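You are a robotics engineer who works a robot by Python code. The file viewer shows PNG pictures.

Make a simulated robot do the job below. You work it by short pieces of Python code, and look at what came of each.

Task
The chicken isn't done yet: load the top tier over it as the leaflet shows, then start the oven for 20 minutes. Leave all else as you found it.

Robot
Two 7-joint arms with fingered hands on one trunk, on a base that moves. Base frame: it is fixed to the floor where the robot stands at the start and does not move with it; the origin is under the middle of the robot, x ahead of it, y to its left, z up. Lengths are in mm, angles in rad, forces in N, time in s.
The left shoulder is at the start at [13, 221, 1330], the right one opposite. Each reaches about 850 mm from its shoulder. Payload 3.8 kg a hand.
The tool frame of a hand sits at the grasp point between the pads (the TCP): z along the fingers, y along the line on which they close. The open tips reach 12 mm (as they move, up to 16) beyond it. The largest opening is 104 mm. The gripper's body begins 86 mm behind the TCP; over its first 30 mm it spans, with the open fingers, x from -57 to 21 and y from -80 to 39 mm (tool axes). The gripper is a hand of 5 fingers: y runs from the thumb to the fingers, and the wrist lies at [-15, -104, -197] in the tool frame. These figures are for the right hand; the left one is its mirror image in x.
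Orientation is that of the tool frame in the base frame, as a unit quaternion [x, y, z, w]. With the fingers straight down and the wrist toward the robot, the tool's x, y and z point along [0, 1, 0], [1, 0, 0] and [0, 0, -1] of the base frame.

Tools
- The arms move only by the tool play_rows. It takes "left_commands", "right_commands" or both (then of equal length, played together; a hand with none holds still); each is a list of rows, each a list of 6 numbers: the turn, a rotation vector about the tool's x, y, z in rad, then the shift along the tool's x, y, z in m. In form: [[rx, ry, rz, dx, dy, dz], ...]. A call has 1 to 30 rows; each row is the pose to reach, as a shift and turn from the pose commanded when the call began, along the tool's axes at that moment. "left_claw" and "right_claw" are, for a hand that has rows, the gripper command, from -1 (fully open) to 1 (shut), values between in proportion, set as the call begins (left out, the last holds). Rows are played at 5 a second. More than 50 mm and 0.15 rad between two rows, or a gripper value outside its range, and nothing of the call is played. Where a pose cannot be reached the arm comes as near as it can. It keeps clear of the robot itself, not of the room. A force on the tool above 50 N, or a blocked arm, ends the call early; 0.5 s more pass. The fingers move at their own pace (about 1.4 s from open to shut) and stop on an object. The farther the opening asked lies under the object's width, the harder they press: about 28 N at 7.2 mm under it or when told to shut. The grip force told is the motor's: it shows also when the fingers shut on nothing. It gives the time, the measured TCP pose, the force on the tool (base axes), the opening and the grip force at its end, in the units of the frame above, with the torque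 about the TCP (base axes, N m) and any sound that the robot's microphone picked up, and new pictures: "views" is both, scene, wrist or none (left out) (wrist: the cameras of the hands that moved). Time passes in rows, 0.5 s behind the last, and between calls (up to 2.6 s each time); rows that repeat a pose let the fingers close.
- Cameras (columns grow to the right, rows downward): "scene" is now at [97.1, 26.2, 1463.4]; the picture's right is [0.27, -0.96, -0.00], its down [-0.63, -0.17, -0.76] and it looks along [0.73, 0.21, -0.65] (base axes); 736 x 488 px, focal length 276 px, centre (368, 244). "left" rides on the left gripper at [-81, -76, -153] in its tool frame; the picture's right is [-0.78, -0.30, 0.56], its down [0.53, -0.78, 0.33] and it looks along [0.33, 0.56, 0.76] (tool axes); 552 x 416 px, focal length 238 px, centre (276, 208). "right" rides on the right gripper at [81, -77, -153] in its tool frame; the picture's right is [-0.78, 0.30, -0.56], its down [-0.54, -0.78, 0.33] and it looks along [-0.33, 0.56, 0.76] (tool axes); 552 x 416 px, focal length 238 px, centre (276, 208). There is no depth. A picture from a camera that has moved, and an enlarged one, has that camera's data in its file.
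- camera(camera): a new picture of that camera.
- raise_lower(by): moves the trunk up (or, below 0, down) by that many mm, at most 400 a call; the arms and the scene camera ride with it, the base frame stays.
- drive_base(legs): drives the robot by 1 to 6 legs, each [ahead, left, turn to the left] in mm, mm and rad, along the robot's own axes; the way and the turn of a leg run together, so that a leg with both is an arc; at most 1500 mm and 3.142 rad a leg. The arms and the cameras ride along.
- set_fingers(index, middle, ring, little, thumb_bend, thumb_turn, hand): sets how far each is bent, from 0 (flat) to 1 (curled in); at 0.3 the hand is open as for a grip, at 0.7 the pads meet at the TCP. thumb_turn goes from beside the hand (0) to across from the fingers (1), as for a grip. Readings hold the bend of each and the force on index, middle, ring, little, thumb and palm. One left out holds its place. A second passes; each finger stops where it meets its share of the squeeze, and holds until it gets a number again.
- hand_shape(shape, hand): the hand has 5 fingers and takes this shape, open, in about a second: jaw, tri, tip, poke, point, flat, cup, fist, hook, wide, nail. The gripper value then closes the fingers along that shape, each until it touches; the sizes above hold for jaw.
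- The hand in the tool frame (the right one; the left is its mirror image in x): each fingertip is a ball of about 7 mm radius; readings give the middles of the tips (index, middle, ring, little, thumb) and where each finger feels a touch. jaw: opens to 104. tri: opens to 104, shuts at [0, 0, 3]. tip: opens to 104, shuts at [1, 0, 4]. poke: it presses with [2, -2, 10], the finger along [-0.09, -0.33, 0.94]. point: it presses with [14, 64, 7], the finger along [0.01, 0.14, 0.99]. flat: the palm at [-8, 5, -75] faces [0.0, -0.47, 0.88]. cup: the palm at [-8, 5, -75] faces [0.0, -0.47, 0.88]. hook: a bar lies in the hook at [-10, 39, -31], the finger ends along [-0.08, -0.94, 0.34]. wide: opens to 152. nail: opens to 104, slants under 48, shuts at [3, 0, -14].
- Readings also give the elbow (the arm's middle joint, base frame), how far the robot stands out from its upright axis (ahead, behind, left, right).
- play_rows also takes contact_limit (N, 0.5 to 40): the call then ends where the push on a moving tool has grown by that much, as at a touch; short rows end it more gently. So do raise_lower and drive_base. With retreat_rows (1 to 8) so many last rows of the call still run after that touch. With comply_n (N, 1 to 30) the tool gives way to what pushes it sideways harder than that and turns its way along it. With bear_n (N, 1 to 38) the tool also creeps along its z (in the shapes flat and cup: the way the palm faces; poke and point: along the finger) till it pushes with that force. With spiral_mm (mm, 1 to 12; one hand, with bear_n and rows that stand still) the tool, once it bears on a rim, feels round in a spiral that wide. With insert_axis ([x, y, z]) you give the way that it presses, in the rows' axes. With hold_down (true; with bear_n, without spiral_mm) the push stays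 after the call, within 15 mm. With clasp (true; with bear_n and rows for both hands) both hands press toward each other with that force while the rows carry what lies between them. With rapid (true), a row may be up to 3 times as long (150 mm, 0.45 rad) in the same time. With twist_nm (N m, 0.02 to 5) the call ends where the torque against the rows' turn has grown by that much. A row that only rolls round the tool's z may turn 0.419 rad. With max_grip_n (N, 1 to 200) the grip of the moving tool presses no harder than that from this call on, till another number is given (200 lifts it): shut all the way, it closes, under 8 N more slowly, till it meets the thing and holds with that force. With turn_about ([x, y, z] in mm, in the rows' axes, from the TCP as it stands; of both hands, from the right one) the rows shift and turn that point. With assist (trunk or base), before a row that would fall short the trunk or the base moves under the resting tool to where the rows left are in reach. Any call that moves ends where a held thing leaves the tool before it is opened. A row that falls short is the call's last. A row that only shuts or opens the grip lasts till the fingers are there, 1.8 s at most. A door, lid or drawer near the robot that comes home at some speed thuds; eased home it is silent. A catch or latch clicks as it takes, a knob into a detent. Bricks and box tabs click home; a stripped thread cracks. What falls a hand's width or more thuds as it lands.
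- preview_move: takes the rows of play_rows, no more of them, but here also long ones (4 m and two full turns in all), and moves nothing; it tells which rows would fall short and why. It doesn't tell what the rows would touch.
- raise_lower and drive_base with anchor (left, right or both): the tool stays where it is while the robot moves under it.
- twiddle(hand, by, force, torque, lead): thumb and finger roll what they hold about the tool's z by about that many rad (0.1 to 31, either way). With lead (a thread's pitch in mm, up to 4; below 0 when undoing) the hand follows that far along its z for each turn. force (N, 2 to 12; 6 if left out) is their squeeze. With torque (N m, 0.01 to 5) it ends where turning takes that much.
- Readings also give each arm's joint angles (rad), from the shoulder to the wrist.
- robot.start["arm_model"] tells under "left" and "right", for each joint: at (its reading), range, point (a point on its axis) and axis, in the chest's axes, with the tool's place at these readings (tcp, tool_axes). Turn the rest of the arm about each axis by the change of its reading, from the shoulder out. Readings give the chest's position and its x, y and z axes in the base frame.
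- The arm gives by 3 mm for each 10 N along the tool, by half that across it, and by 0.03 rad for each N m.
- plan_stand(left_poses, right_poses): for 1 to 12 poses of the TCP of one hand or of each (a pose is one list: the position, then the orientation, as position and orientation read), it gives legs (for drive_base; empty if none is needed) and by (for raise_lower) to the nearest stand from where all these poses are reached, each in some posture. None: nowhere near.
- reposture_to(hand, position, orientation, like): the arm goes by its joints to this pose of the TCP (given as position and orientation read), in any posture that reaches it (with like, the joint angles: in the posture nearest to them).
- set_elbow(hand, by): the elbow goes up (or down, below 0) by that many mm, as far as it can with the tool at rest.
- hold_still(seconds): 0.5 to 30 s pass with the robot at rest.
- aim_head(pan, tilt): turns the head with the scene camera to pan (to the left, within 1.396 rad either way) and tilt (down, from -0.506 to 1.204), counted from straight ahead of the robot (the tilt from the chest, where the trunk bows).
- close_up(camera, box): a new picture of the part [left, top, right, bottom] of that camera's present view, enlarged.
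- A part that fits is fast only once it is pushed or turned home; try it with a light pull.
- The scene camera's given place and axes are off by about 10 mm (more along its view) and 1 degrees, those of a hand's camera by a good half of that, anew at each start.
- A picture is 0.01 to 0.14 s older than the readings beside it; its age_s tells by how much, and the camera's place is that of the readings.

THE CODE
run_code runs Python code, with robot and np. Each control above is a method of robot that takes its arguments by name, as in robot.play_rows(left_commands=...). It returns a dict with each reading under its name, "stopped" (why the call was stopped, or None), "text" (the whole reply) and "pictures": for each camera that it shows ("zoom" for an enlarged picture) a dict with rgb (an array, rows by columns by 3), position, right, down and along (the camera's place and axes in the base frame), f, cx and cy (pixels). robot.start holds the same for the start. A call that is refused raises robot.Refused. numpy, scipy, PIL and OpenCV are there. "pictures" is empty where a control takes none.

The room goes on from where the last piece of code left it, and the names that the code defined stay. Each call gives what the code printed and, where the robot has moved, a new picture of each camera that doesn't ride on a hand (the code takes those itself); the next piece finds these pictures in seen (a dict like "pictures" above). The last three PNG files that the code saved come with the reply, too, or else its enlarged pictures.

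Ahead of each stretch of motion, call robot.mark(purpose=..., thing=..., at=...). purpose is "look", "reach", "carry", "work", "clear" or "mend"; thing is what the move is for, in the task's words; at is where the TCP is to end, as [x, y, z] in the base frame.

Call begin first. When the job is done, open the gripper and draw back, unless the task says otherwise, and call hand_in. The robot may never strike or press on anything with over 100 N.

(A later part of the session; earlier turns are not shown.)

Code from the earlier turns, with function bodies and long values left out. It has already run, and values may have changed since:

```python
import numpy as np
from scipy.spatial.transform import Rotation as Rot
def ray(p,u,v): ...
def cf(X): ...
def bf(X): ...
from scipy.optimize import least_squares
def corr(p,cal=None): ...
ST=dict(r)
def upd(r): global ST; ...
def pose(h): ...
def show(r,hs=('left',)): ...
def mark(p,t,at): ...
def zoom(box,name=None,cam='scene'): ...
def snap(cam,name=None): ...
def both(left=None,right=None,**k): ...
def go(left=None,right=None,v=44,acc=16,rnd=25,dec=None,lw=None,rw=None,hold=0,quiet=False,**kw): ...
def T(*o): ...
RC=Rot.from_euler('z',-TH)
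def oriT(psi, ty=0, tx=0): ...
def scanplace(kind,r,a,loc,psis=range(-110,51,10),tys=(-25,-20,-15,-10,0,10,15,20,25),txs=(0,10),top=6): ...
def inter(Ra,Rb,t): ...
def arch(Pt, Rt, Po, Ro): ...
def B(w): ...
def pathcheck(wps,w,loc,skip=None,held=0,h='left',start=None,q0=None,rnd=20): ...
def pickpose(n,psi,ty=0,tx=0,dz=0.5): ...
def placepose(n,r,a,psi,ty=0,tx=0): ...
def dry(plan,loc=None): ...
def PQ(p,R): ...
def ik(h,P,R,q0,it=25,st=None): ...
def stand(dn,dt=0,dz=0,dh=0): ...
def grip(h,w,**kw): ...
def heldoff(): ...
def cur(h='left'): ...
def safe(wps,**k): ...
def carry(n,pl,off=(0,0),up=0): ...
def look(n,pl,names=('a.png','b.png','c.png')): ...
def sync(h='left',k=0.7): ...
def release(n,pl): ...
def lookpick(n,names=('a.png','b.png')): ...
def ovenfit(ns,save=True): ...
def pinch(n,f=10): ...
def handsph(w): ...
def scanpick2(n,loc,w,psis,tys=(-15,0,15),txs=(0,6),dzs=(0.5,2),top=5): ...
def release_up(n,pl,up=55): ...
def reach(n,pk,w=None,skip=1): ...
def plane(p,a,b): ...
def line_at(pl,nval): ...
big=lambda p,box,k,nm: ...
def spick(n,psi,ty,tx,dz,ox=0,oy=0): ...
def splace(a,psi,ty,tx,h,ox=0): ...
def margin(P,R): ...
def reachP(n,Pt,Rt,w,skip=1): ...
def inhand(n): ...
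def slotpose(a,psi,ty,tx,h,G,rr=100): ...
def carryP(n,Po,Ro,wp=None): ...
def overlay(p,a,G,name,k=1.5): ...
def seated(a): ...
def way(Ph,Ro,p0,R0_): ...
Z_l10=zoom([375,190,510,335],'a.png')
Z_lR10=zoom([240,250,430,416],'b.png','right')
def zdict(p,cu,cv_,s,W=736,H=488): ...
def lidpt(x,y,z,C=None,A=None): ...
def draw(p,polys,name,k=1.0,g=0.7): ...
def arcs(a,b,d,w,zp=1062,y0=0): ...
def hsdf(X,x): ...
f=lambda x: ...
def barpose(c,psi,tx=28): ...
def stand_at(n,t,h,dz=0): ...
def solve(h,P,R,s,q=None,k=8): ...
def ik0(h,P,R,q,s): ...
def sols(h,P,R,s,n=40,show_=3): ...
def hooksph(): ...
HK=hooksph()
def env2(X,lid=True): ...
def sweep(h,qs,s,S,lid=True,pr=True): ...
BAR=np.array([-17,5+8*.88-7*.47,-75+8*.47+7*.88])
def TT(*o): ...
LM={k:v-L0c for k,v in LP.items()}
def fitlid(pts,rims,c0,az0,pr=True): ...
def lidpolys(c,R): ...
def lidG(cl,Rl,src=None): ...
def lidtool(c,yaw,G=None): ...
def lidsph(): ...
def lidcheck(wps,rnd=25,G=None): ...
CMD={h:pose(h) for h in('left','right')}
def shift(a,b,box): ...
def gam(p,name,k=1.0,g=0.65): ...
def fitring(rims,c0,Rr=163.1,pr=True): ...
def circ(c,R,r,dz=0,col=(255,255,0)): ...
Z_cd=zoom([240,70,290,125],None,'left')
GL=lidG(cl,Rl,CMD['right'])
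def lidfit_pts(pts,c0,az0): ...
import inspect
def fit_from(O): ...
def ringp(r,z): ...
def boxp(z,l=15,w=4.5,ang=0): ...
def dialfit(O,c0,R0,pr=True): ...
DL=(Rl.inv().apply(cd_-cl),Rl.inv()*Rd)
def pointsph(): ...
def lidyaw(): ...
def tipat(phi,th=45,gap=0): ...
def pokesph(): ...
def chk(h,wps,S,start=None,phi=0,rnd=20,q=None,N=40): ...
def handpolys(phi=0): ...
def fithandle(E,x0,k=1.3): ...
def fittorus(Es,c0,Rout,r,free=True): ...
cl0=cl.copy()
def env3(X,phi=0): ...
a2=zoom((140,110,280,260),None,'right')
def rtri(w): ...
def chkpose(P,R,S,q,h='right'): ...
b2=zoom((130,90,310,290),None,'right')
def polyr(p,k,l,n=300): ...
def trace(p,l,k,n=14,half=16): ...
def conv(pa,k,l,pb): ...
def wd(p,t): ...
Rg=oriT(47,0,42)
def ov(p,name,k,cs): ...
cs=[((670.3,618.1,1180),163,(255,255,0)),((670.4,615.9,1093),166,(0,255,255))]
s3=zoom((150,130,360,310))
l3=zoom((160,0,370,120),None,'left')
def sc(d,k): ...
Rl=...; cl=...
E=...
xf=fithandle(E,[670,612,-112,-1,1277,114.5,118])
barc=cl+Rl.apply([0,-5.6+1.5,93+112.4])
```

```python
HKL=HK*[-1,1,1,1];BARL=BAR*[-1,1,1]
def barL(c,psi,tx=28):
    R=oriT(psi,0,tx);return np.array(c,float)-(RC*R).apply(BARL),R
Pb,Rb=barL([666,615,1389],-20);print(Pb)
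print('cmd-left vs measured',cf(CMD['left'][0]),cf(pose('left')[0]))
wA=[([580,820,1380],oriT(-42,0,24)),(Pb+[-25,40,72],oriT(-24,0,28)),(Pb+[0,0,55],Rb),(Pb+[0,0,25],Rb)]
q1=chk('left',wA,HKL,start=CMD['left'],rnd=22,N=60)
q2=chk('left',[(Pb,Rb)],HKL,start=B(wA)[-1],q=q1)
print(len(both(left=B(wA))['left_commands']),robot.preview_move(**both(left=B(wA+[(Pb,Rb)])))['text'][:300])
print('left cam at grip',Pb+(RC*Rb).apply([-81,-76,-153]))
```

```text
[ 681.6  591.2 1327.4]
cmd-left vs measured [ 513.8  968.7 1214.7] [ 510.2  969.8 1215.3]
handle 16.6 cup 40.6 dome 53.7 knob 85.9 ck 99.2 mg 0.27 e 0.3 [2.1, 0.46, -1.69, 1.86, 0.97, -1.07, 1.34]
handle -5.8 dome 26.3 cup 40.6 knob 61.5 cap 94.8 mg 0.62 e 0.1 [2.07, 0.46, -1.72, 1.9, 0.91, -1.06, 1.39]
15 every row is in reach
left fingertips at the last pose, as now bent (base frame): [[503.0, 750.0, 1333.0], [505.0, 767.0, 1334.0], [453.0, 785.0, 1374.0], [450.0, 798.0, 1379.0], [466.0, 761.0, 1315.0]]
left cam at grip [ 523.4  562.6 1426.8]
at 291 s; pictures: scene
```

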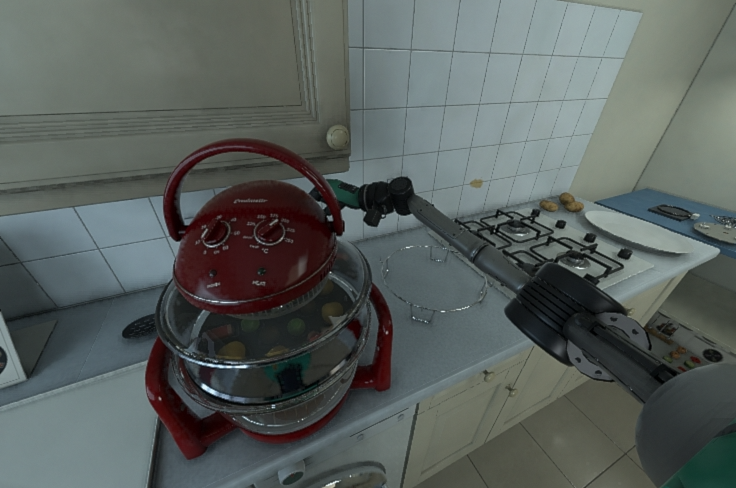

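```python
mark('mend','oven lid handle',bf(wA[-1][0]))
r=upd(robot.hand_shape(shape='hook',hand='left'));print(r['left_fingertips'])
G5=np.array([868,498,1180.])
cL=both(left=B(wA),v=44,acc=14,rnd=22)['left_commands'];cR=both(right=B([(G5,Rg)]),v=4,acc=3)['right_commands'];cR=cR+[cR[-1]]*(len(cL)-len(cR))
r=upd(robot.play_rows(left_commands=cL,right_commands=cR));show(r,['left','right'])
CMD['left']=B(wA)[-1];CMD['right']=(bf(G5),Rg)
print('err',cf(pose('left')[0])-wA[-1][0],r['left_fingertips'])
pl=snap('left','l.png');pr6=snap('right','r.png')
```

```text
[[-8.4, 33.2, -15.5], [9.8, 38.5, -8.5], [29.2, 32.4, -14.2], [47.7, 25.8, -29.6], [-48.3, 49.3, -42.9]]
t 297.0 stopped: None
left cf [ 679.9  591.6 1352.6] psi -20.3 tilt 28.1 F [0.1, 0.6, 1.0] T [0.0, 0.0, 0.01] w 40.1 ff [0.0, 0.1, 0.0, 0.0, 0.1, 0.0] elb [ 423.8  990.3 1469.7] q [2.089, 0.476, -1.676, 1.888, 0.96, -1.082, 1.339]
right cf [ 867.6  498.8 1179.1] psi 46.5 tilt 42.3 F [-1.0, -0.7, 0.6] T [0.01, 0.02, 0.01] w 0.0 ff [0.0, 0.0, 0.1, 0.0, 0.0, 0.1] elb [ 411.6  287.  1224.9] q [1.035, 0.609, -0.773, 1.056, 2.03, -0.681, -1.084]
err [-1.7  0.4  0.2] [[-8.1, 33.1, -16.8], [9.7, 37.6, -10.4], [28.1, 32.0, -16.0], [46.4, 20.9, -29.7], [-49.0, 48.8, -42.7]]
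at 297 s; pictures: scene, l.png, r.png
```

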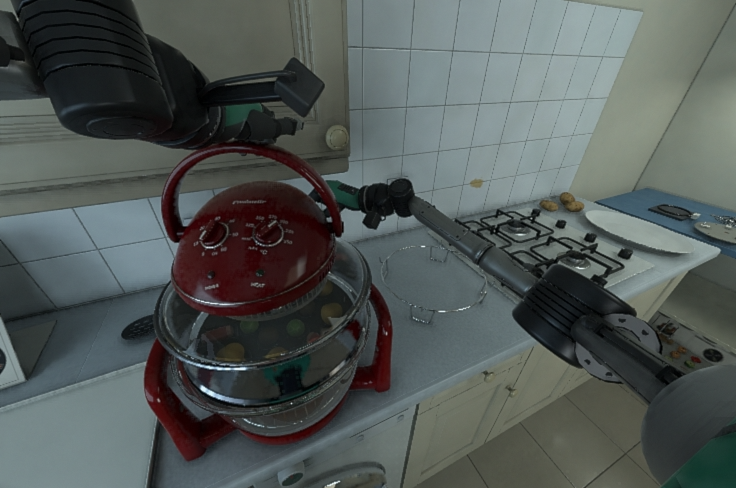

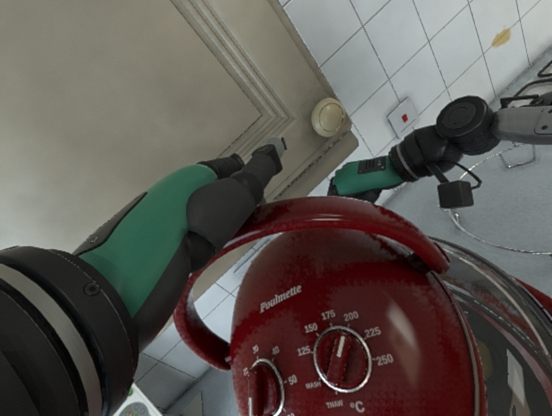

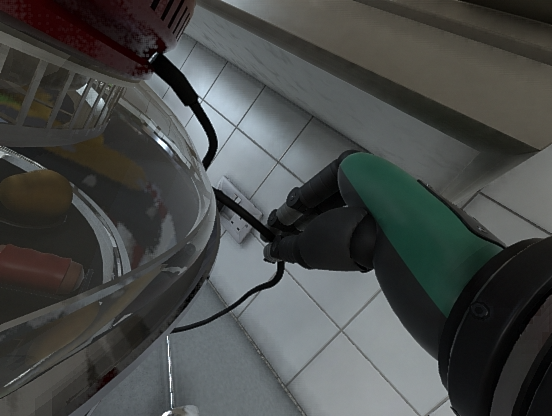

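```python
s4=zoom((150,130,360,310));l4=zoom((165,180,475,416),None,'left')
def handpolys(phi=0):
    Rz=Rot.from_euler('z',xf[2],degrees=True);f=np.radians(phi+xf[3]);o=[]
    for s in(-13.2,13.2):
        for e,col in((0,(0,255,255)),(11.3,(255,255,0))):
            o.append(([np.array([xf[0],xf[1],xf[4]])+Rz.apply([(xf[5]-e)*np.cos(t),(xf[6]-e)*np.sin(t)*np.sin(f)+s*np.cos(f),(xf[6]-e)*np.sin(t)*np.cos(f)-s*np.sin(f)]) for t in np.linspace(0,np.pi,40)],col))
    return o
draw(s4,handpolys(),'z1.png',1.6);draw(l4,handpolys(),'z2.png',2.0)
```

```text
at 297 s; pictures: z1.png, z2.png
```

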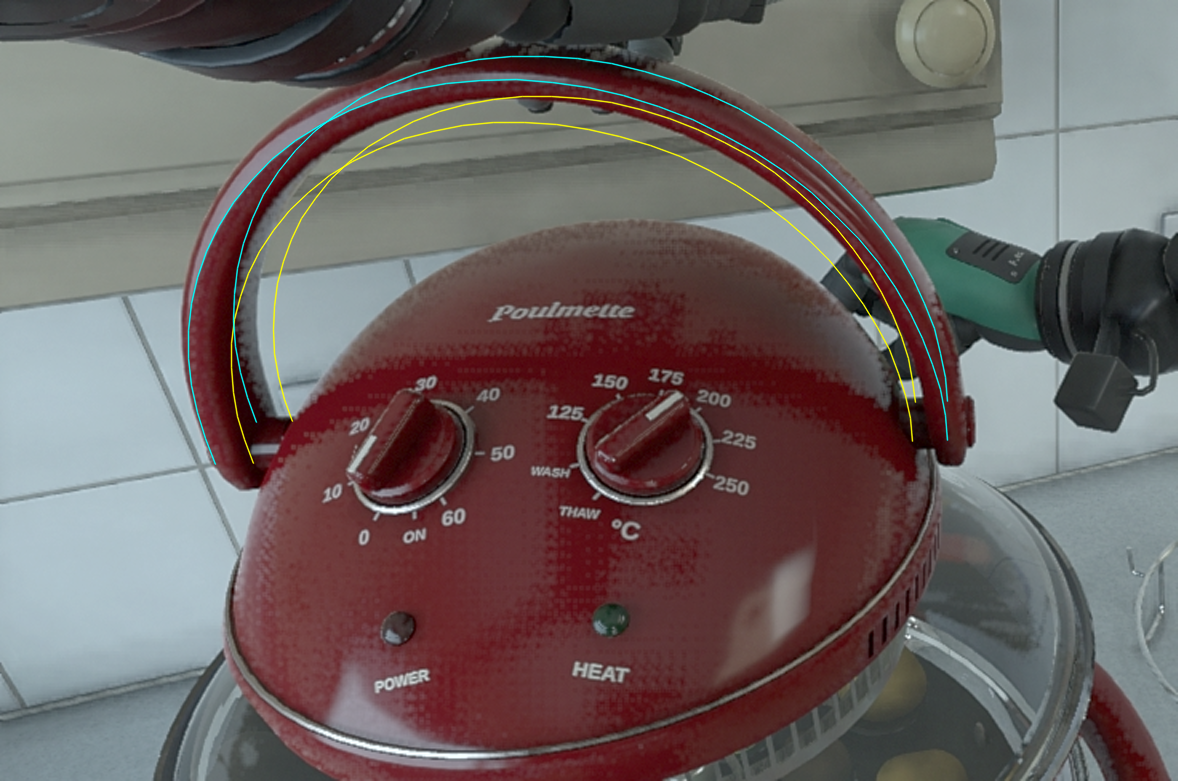

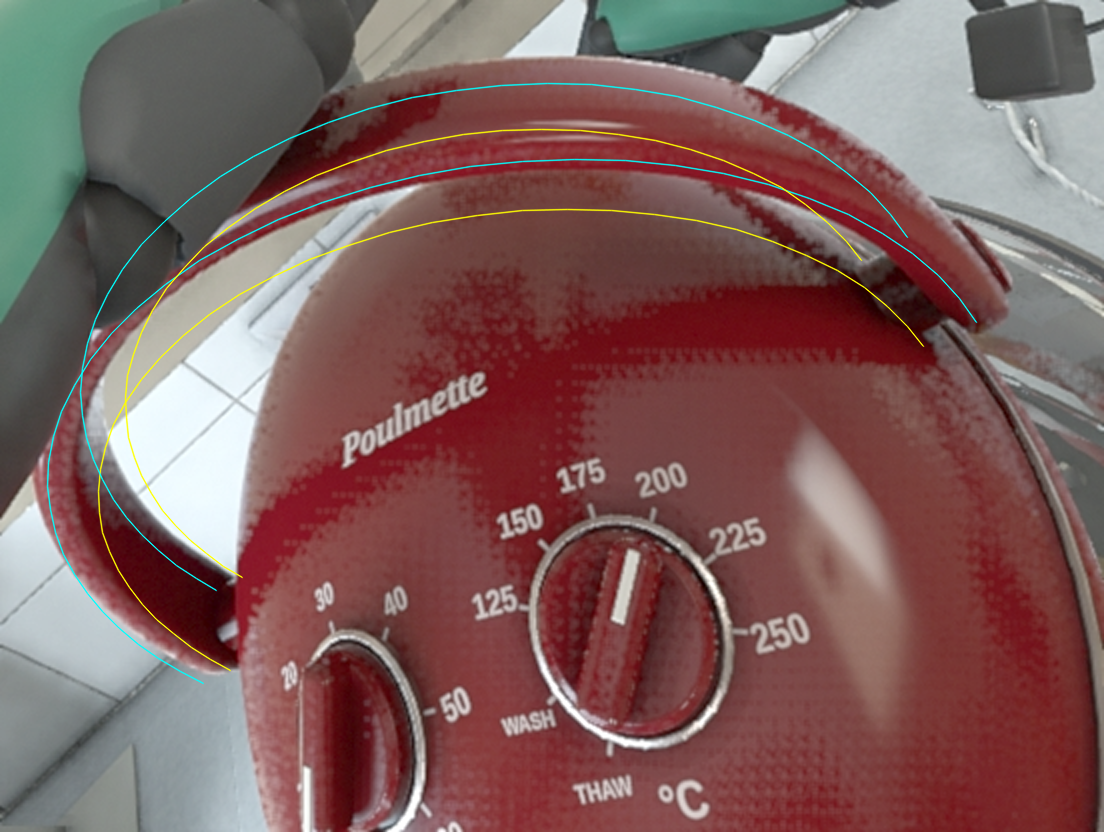

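```python
def k13(p,k,l): return (p,[(u*1.3/k,v*1.3/k) for u,v in l])
E=[k13(s4,1.6,[(182,330),(195,250),(240,162),(310,100),(720,82),(820,142),(900,228),(948,315),(240,330),(252,255),(292,185),(360,132),(450,103),(660,122),(760,175),(850,250),(905,330)]),
k13(l4,2,[(400,74),(480,60),(570,57),(680,67),(780,100),(860,148),(930,200),(130,325),(220,255),(320,207),(430,178),(560,167),(680,176),(770,200),(45,520),(90,590),(170,655),(105,470),(150,530)])]
xf=fithandle(E,xf)
ph=np.radians(xf[3]);barc=np.array([xf[0],xf[1],xf[4]])+Rot.from_euler('z',xf[2],degrees=True).apply([0,xf[6]*np.sin(ph),xf[6]*np.cos(ph)]);print(barc)
def handpolys(phi=0):
    Rz=Rot.from_euler('z',xf[2],degrees=True);f=np.radians(phi+xf[3]);o=[]
    for s in(-13.2,13.2):
        for e,col in((-5.6,(0,255,255)),(5.6,(255,255,0))):
            o.append(([np.array([xf[0],xf[1],xf[4]])+Rz.apply([(xf[5]-e)*np.cos(t),(xf[6]-e)*np.sin(t)*np.sin(f)+s*np.cos(f),(xf[6]-e)*np.sin(t)*np.cos(f)-s*np.sin(f)]) for t in np.linspace(0,np.pi,40)],col))
    return o
Pb,Rb=barL(barc,xf[2]+90);print(Pb)
```

```text
[ 673.9  615.6 -108.6   -1.8 1273.   116.5  120.2] res [-1.9 -1.8 -0.6  0.2 -0.2  0.3 -0.2  0.  -1.9 -1.   0.1  0.8  0.6  0.2  1.2  0.6  0.2  0.6  0.7  0.5  1.   0.4 -0.2  2.  -1.5 -0.6 -0.5 -0.1  0.6  0.8  1.3
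 -0.3 -0.7 -0.3 -2.5 -1.7  0.6  0.7]
[ 670.3  616.9 1393.2]
[ 686.5  593.5 1331.6]
at 297 s; pictures: none, as the robot has not moved
```

```python
Pb,Rb=barL([668.5,616,1394],-19.3)
mark('mend','oven lid handle',bf(Pb))
r=go(left=B([(Pb+[1.5,0,0],Rb)]),v=6,acc=4,contact_limit=3.5)
if r['stopped'] is None:
    r=upd(robot.play_rows(left_commands=[[0]*6],left_claw=1,max_grip_n=200));show(r,['left','right']);print(r['left_bend'],r['left_fingertips'],r['left_gripper_force'])
pl=snap('left','l.png')
```

```text
left err [-4.  1.  4.] ang 0.006
t 298.7 stopped: stopped in row 5 (left hand): the force on the tool changed by as much as was asked; the commanded pose now lies on the row's line, as far along as the tool got
left cf [ 681.9  593.4 1336.4] psi -19.3 tilt 28.2 F [0.1, -0.5, 1.9] T [-0.02, 0.06, 0.0] w 40.1 ff [0.0, 0.1, 0.1, 0.1, 2.2, 0.0] elb [ 427.7  985.7 1458.8] q [2.059, 0.475, -1.688, 1.899, 0.913, -1.087, 1.372]
  > left_touch: [-, -, -, -, [-22.8, -3.7, -64.5]]
at 299 s; pictures: scene, l.png
```

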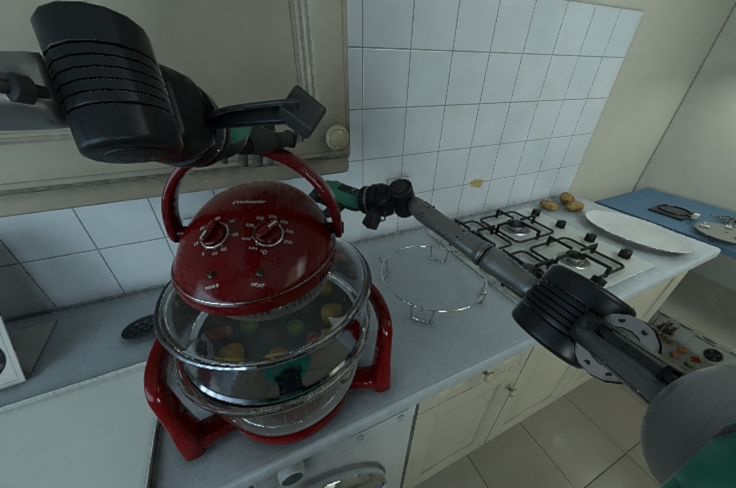

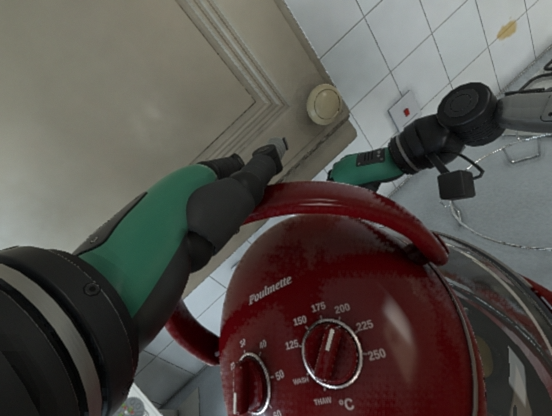

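```python
r=upd(robot.play_rows(left_commands=[[0]*6],left_claw=1,max_grip_n=200));show(r,['left','right']);print(r['left_bend'],r['left_fingertips'],r['left_gripper_force'])
pl=snap('left','l.png');pr7=snap('right','r.png')
```

```text
t 300.0 stopped: None
left cf [ 682.   592.6 1335.9] psi -19.4 tilt 28.0 F [1.2, -0.1, 0.3] T [-0.07, 0.09, -0.04] w 7.6 ff [5.4, 0.0, 1.3, 0.1, 6.6, 0.0] elb [ 429.7  988.8 1457.5] q [2.058, 0.475, -1.689, 1.899, 0.913, -1.087, 1.372]
right cf [ 867.5  498.7 1179.2] psi 46.5 tilt 42.3 F [-0.2, -0.8, 0.7] T [0.01, 0.0, 0.04] w 0.0 ff [0.0, 0.0, 0.0, 0.0, 0.0, 0.0] elb [ 411.6  287.  1224.9] q [1.035, 0.609, -0.773, 1.056, 2.03, -0.681, -1.084]
  > left_mean force: [0.16, -0.43, 1.9]
  > left_touch: [[-8.9, 3.4, -53.7], -, [27.0, 1.0, -58.7], -, [-23.7, -3.1, -66.1]]
  > right_mean force: [-0.17, -0.84, 0.73]
[0.94, 0.93, 0.93, 0.81, 0.75, 0.13] [[-7.6, 2.1, -49.8], [9.8, 1.9, -49.5], [27.0, -1.0, -54.0], [44.3, 4.1, -44.3], [-50.1, 48.1, -41.6]] 11.5
at 300 s; pictures: scene, l.png, r.png
```

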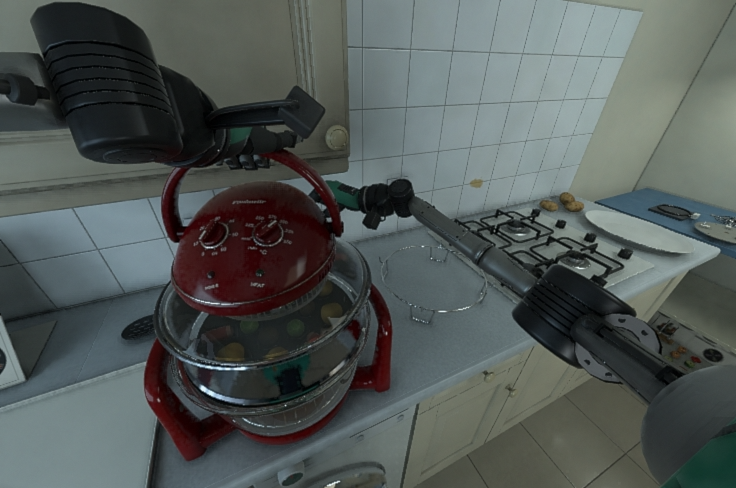

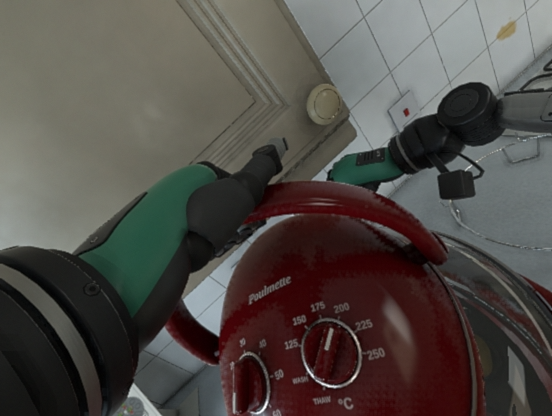

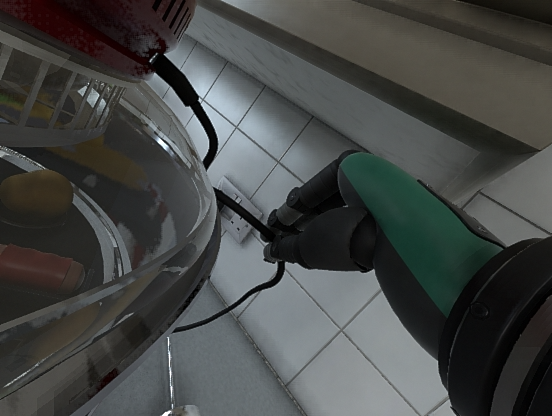

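```python
CMD['left']=pose('left');Pg0,RgL=cur('left')
tgt=Pg0+[0,0,19];G6=np.array([885,494,1183.])
mark('mend','oven lid and its cord',bf(tgt))
cL=[[0]*6]*2+both(left=B([(tgt,RgL)]),v=6,acc=4)['left_commands'];cR=[[0]*6]*(len(cL)-1)+both(right=B([(G6,Rg)]),v=7,acc=5)['right_commands'];cL+=[cL[-1]]*(len(cR)-len(cL))
r=upd(robot.play_rows(left_commands=cL,right_commands=cR));show(r,['left','right']);print(r['left_bend'],r['left_gripper_force'])
CMD['left']=(bf(tgt),RgL);CMD['right']=(bf(G6),Rg)
pr8=snap('right','r.png');s5=zoom((135,130,400,430));ov(s5,'z2.png',1.6,cs)
```

```text
t 302.4 stopped: None
left cf [ 686.6  592.3 1354.1] psi -19.5 tilt 28.3 F [3.3, -1.2, -23.0] T [-0.38, -0.49, -0.12] w 4.8 ff [9.6, 7.9, 7.2, 3.8, 4.7, 0.1] elb [ 427.2  987.1 1467.1] q [2.075, 0.476, -1.66, 1.876, 0.951, -1.091, 1.332]
right cf [ 887.6  493.9 1180.4] psi 46.6 tilt 42.1 F [-2.2, 0.3, 1.4] T [0.01, 0.0, 0.04] w 0.0 ff [0.0, 0.0, 0.1, 0.1, 0.1, 0.1] elb [ 426.   305.8 1235.4] q [1.087, 0.543, -0.754, 0.916, 2.037, -0.735, -1.147]
  > left_touch: [[-8.5, -0.3, -55.8], [10.0, 0.5, -58.1], [26.5, -0.3, -59.4], [45.5, 0.8, -52.2], [-25.0, -1.6, -66.1]]
[0.96, 0.98, 0.95, 0.85, 0.75, 0.13] 27.6
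at 303 s; pictures: scene, r.png, z2.png
```

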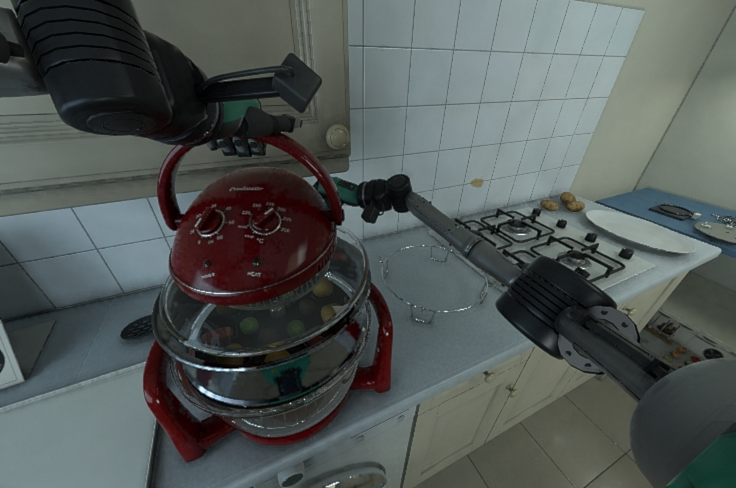

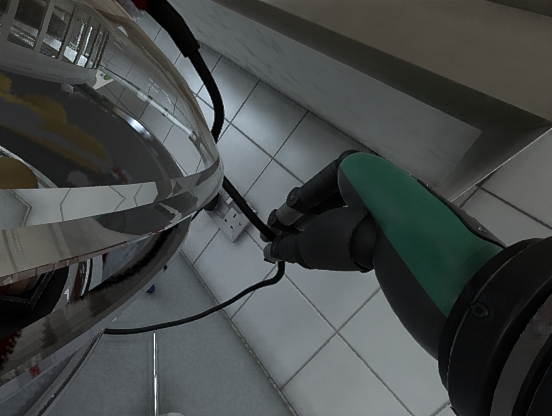

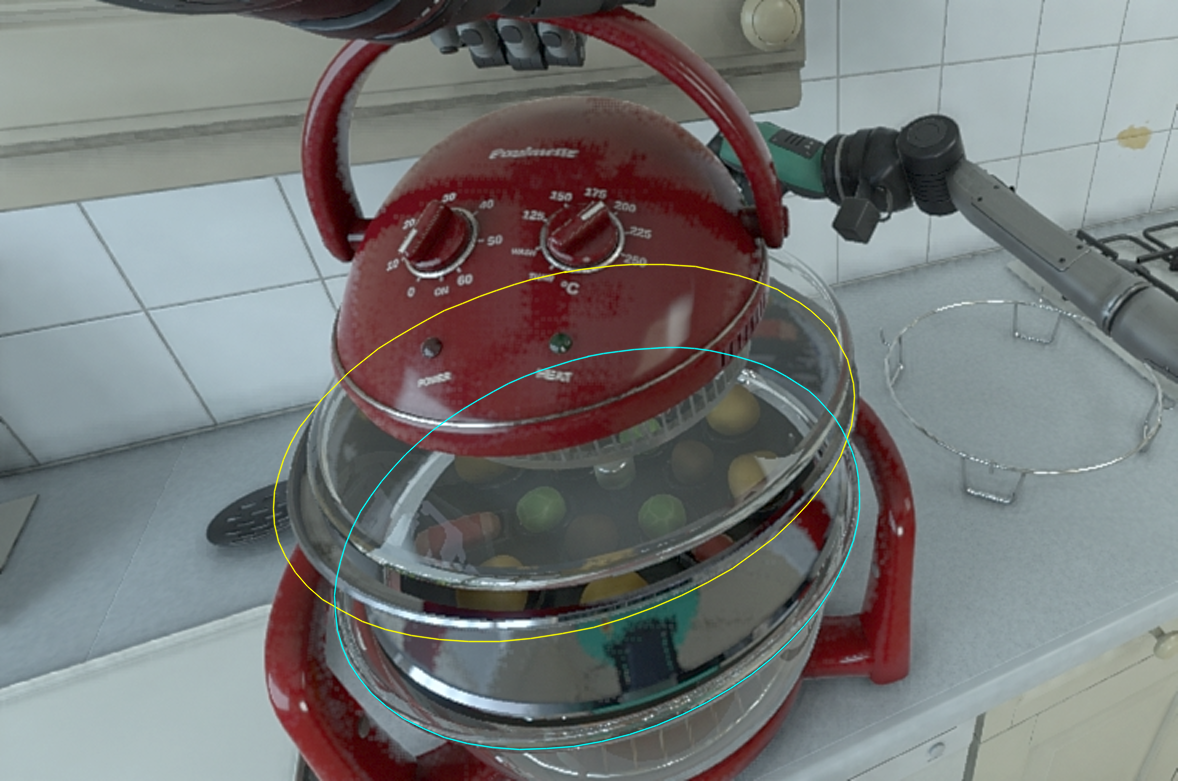

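```python
c7=zoom((130,0,330,280),None,'right');gam(c7,'z1.png',2.2,0.55)
c8=zoom((185,110,265,220),None,'right');gam(c8,'z2.png',2.0,0.5)
l5=zoom((200,170,552,416),None,'left');gam(l5,'z3.png',2,0.6)
```

```text
at 303 s; pictures: z1.png, z2.png, z3.png
```

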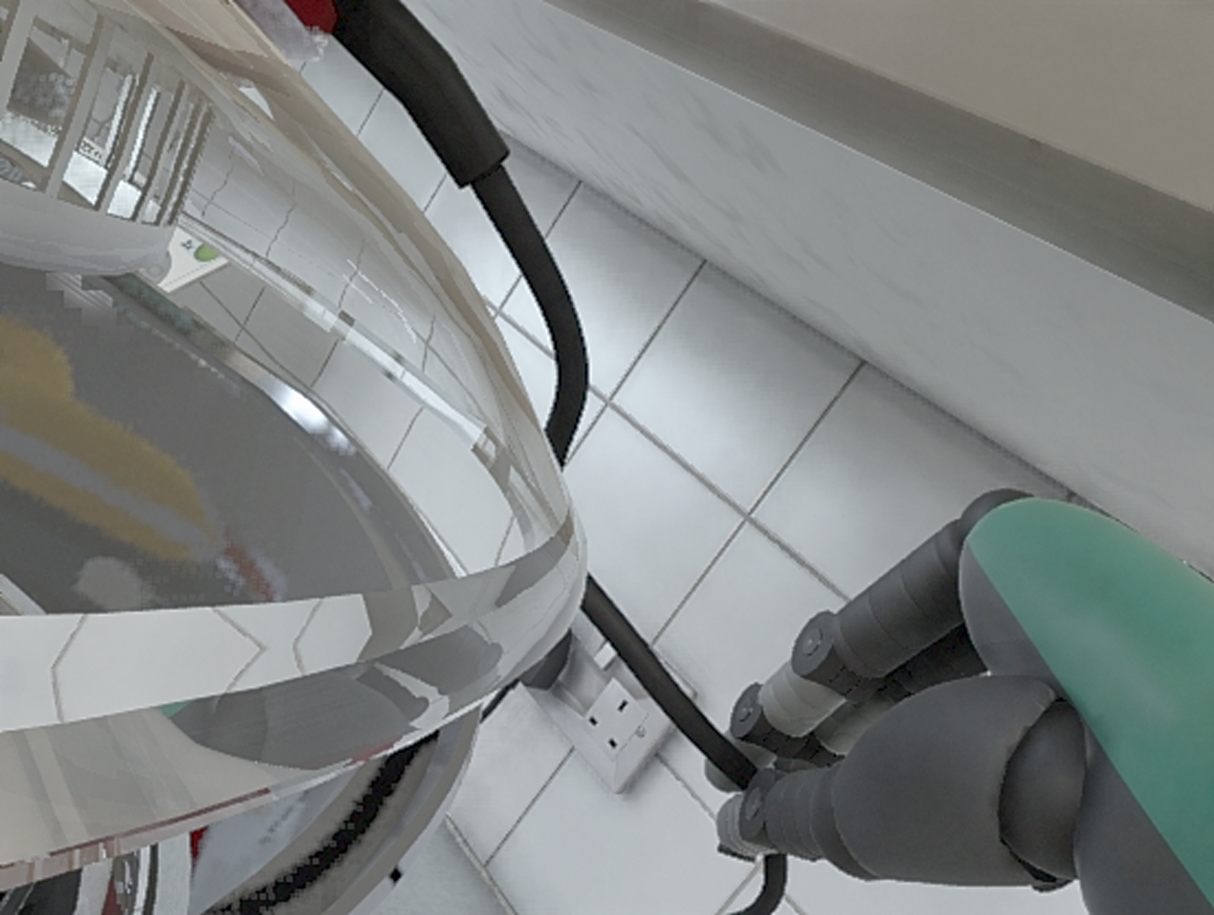

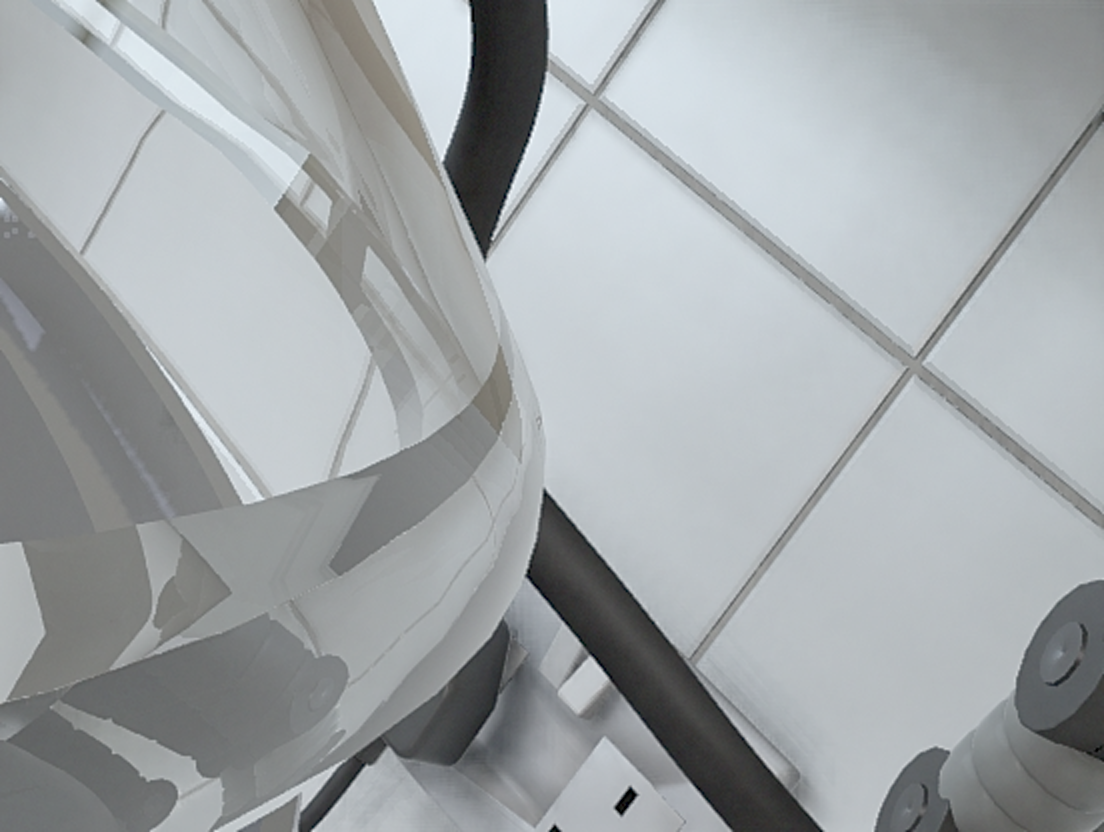

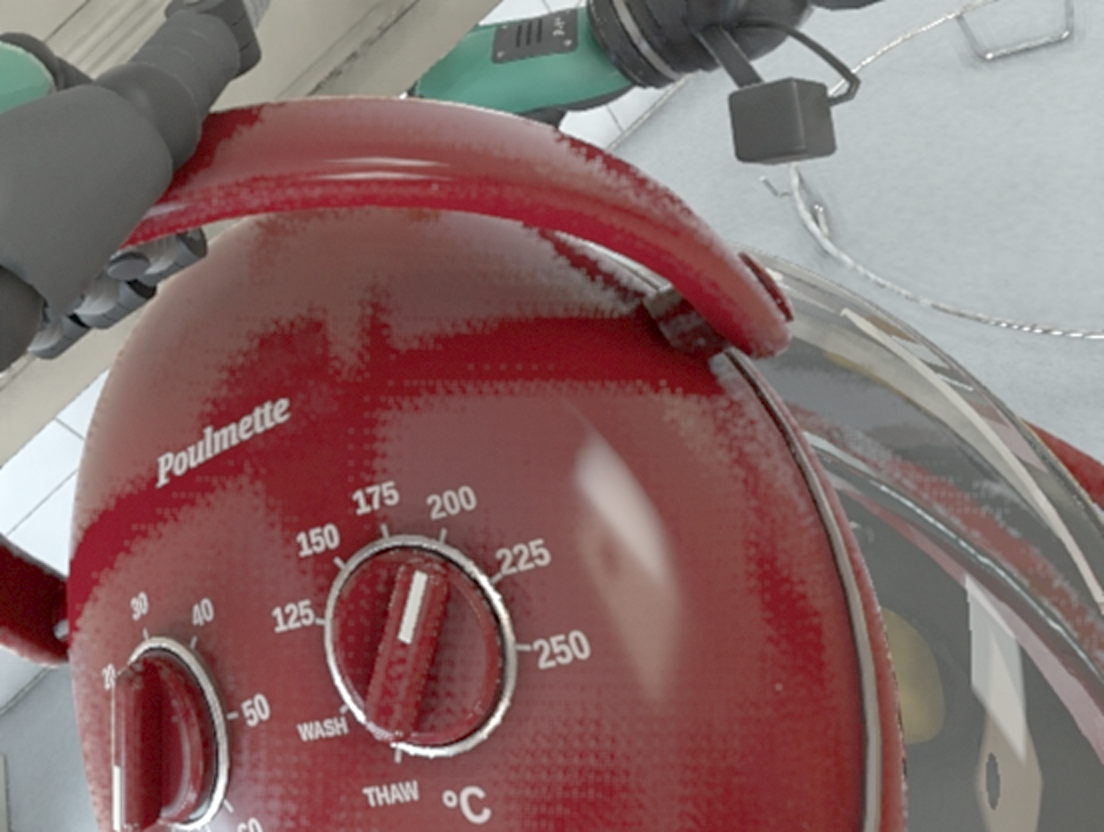

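```python
c9=zoom((0,150,250,400),None,'right');gam(c9,'z1.png',2.2,0.55)
s6=zoom((140,260,390,430));gam(s6,'z2.png',1.7,0.65)
s7=zoom((150,130,360,310));gam(s7,'z3.png',1.6,0.7)
```

```text
at 303 s; pictures: z1.png, z2.png, z3.png
```

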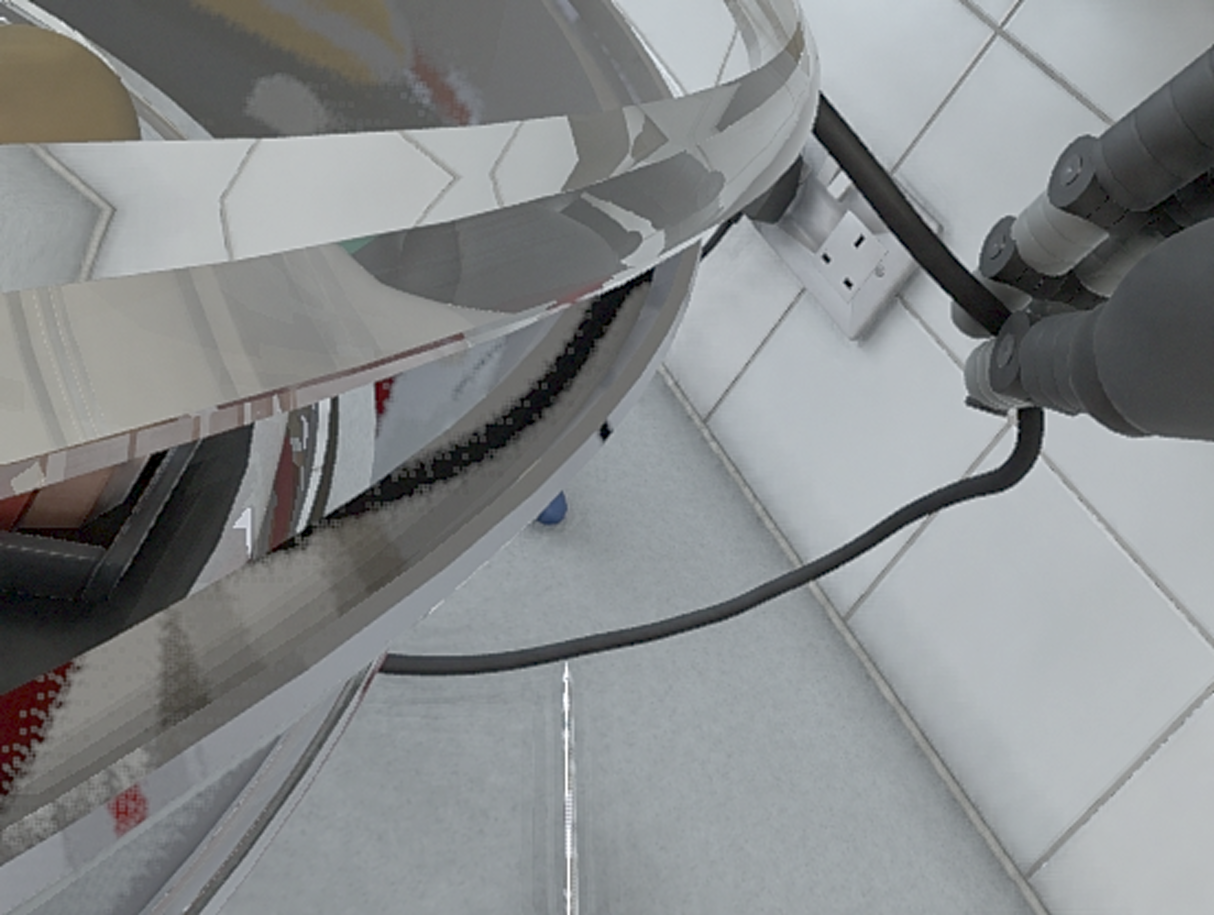

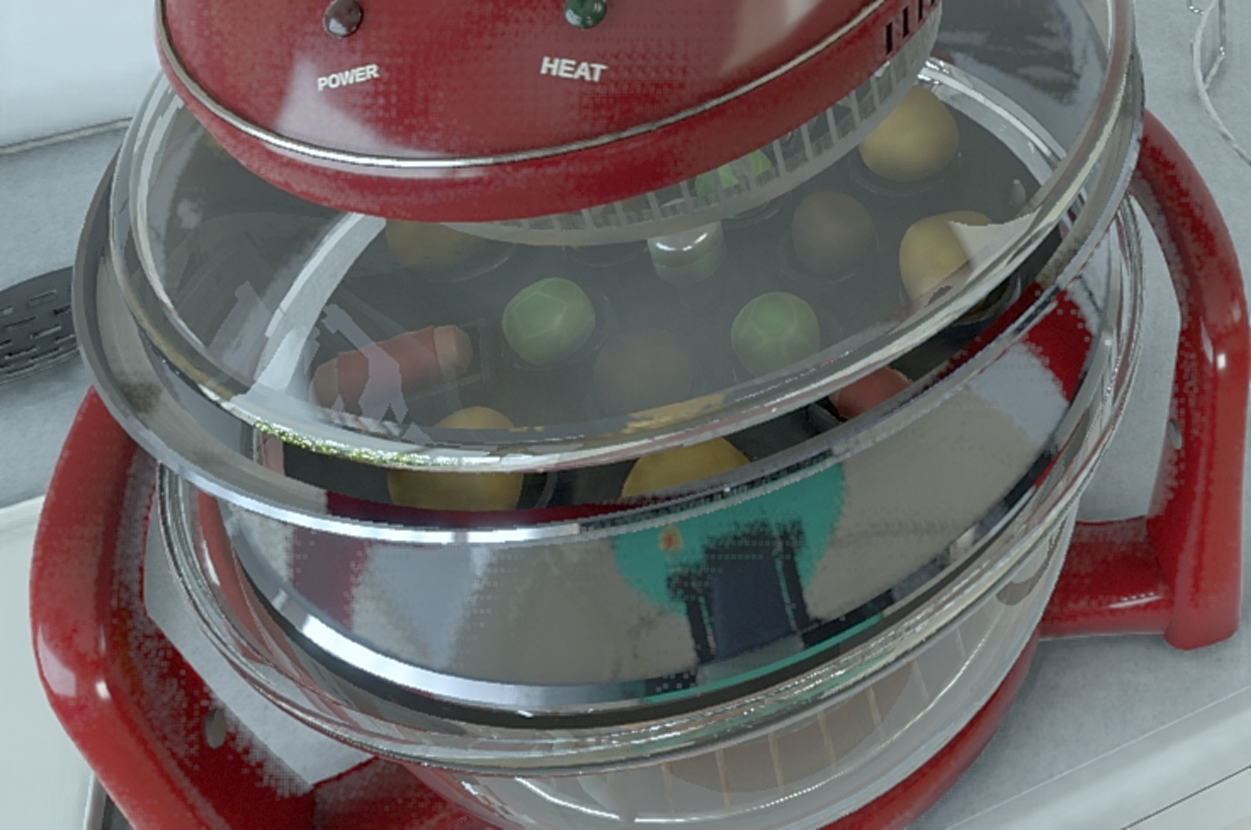

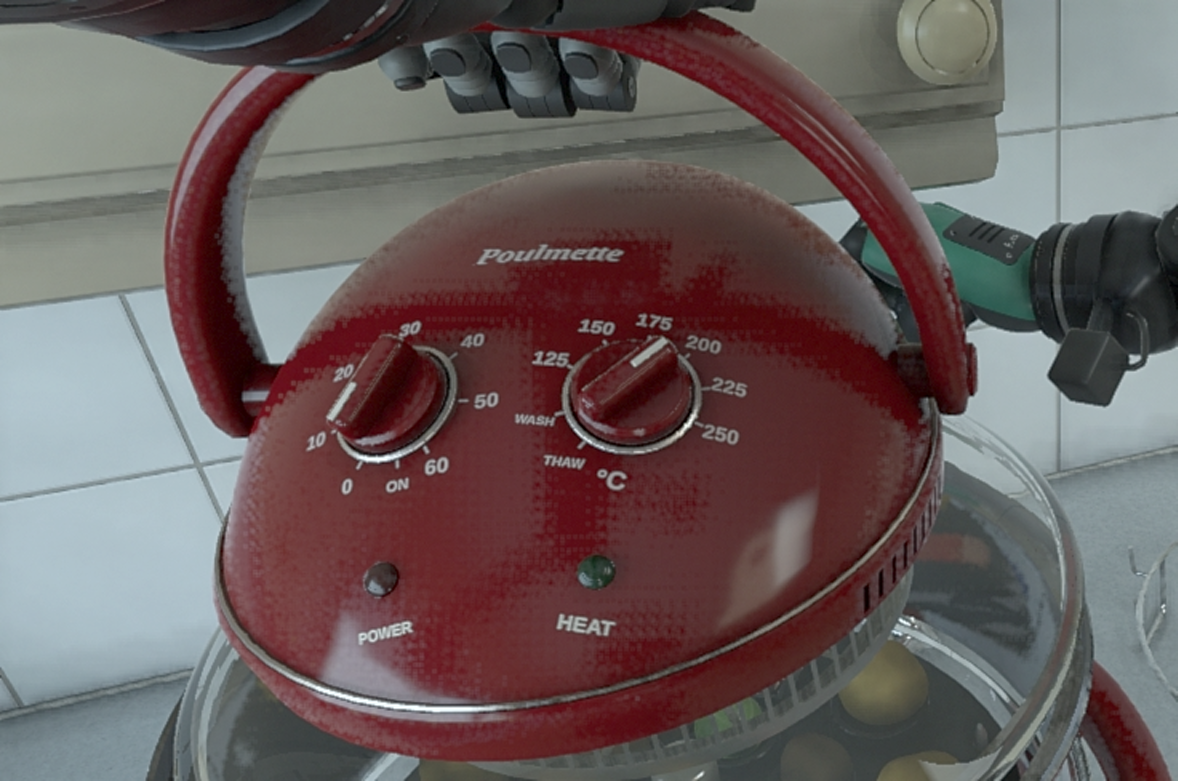

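```python
np.set_printoptions(precision=2,suppress=True)
def fittor(Es,c0,Rout,r,wR=0.05,wr=0.3,wt=0.0,pr=True):
    rs=[]
    for p,k,l in Es:
        for u,v in l:
            A,D=ray(corr(p),u/k,v/k);A=RC.apply(A);D=RC.apply(D);rs.append((A,D/np.linalg.norm(D)))
    th=np.linspace(0,2*np.pi,4000)
    def F(x):
        r_=x[6];R=Rot.from_rotvec([-x[4],x[3],0],degrees=True);C=x[:3]+R.apply(np.c_[np.cos(th),np.sin(th),0*th]*(x[5]-r_));nz=R.apply([0,0,1]);o=[]
        for A,D in rs:
            X=A+D*((x[:3]-A)@nz)/(D@nz);sg=np.sign(np.linalg.norm(X-x[:3])-(x[5]-r_))
            o.append(sg*np.linalg.norm(np.cross(C-A,D),axis=1).min()-r_)
        return np.r_[o,wR*(x[5]-Rout),wr*(x[6]-r),wt*x[3:5]]
    s=least_squares(F,[*c0,0,0,Rout,r],loss='soft_l1',f_scale=0.7)
    print('c',s.x[:3],'normal',s.x[3:5],'R,r',s.x[5:],'rms %.2f'%np.sqrt((s.fun**2).mean()),s.fun.round(1) if pr else '');return s.x
RG2=[(s6,1.7,[(113,165),(90,215),(72,280),(78,340),(100,405),(150,460),(230,508),(350,538),(480,543),(1120,200),(1143,120),(1140,60)]),(c9,2.2,[(700,245),(690,300),(665,360),(620,425),(560,492),(480,570)]),(l5,2,[(1035,425),(1070,475),(1100,520)])]
GL2=[(s6,1.7,[(160,75),(130,120),(112,180),(112,240),(135,310),(190,380),(270,435),(380,468),(500,473),(640,455),(780,412),(900,355),(1010,270),(1095,170),(1130,80),(1133,20)]),(s7,1.6,[(945,415),(1000,452),(1050,505)]),
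(c9,2.2,[(818,60),(815,120),(790,170),(740,212),(640,275),(520,322),(380,375),(200,435)]),(l5,2,[(790,265),(860,300),(930,343),(1000,400)])]
xr2=fittor(RG2,[674,613,1180],163,2.5);xg2=fittor(GL2,[676,615,1203],157,4)
xr2=fittor(RG2,[674,613,1180],163.2,2.5,5,5,pr=False)
cl,Rl=fitlid([(s7,sc(dict(led=(381,579),led2=(596,571),L0=(347,487),L10=(316,441),L20=(343,373),L40=(473,341),L50=(486,400),L60=(437,466),temp=(632,392)),1.6)),
 (l5,sc(dict(L30=(139,608),L40=(203,612),L50=(256,711),temp=(421,643)),2.0))],[],[676,615,1203],-110)
```

```text
c [ 678.77  613.03 1175.89] normal [1.38 0.74] R,r [165.36   3.46] rms 0.88 [ 0.5 -0.2  0.1 -0.7  0.1  0.   0.3  0.  -0.1  0.  -0.2 -0.7 -0.2 -0.1  0.1 -0.1 -0.   0.3  4.   0.8 -1.1  0.1  0.3  0.   0. ]
c [ 682.38  607.23 1196.9 ] normal [-3.25  2.15] R,r [157.54   2.8 ] rms 0.90 [-0.4  0.9  0.5 -0.3 -1.  -0.8  0.5  1.   0.4  0.  -0.4 -0.1 -0.8 -0.1 -0.  -0.2 -1.  -3.1 -3.   0.7  0.1  0.1 -0.3 -0.  -0.2  0.   0.3  0.7  0.3  0.9  1.3
  0.  -0.4 -0.   0. ]
c [ 678.62  612.82 1176.25] normal [0.73 0.48] R,r [164.87   2.51] rms 1.95 
lid [ 685.33  609.99 1201.18] az -111.7 normal deg [-4.54  0.95] res [-0.01 -1.59  0.37  0.8   0.84 -0.08 -0.56 -0.23 -0.56 -0.2  -0.43 -0.1   0.16 -0.3   0.68 -0.13 -0.79  0.09  1.3   0.34  0.55  0.75  0.74 -0.57 -1.9   0.58]
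at 303 s; pictures: none, as the robot has not moved
```

```python
def onplane(p,k,u,v,c,R,x0=-10):
    A,D=ray(corr(p),u/k,v/k);A=R.inv().apply(RC.apply(A)-c);D=R.inv().apply(RC.apply(D));return A+D*(x0-A[0])/D[0]
Rl0=Rot.from_euler('xyz',[2,1.4,-109.3],degrees=True)
for x0 in(-10,0):
    print('x0',x0)
    print('now ',[onplane(c7,2.2,u,v,cl,Rl,x0).round(0).tolist() for u,v in[(345,0),(484,172),(545,275),(572,370),(560,440),(540,515)]])
    print('b2  ',[onplane(b2,2,u,v,cl0,Rl0,x0).round(0).tolist() for u,v in[(440,95),(503,160),(551,250),(535,305),(515,370)]])
    print('a2  ',[onplane(a2,1.7,u,v,cl0,Rl0,x0).round(0).tolist() for u,v in[(375,105),(421,178),(402,222),(385,275)]])
gam(Z_cd,'z1.png',1.3,0.6) if isinstance(Z_cd,dict) else print(type(Z_cd))
gam(Z_l10,'z2.png',1.3,0.7);gam(Z_lR10,'z3.png',1.5,0.7)
```

```text
x0 -10
now  [[-10.0, 97.0, 44.0], [-10.0, 123.0, 37.0], [-10.0, 140.0, 28.0], [-10.0, 153.0, 16.0], [-10.0, 158.0, 3.0], [-10.0, 162.0, -14.0]]
b2   [[-10.0, 107.0, 41.0], [-10.0, 128.0, 36.0], [-10.0, 152.0, 22.0], [-10.0, 157.0, 6.0], [-10.0, 164.0, -15.0]]
a2   [[-10.0, 129.0, 37.0], [-10.0, 154.0, 21.0], [-10.0, 157.0, 5.0], [-10.0, 162.0, -15.0]]
x0 0
now  [[0.0, 97.0, 43.0], [0.0, 121.0, 36.0], [0.0, 137.0, 28.0], [0.0, 149.0, 17.0], [0.0, 154.0, 4.0], [0.0, 158.0, -12.0]]
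b2   [[0.0, 103.0, 42.0], [0.0, 124.0, 37.0], [0.0, 147.0, 24.0], [0.0, 152.0, 8.0], [0.0, 158.0, -11.0]]
a2   [[0.0, 123.0, 41.0], [0.0, 147.0, 26.0], [0.0, 150.0, 10.0], [0.0, 155.0, -10.0]]
at 303 s; pictures: z1.png, z2.png, z3.png
```

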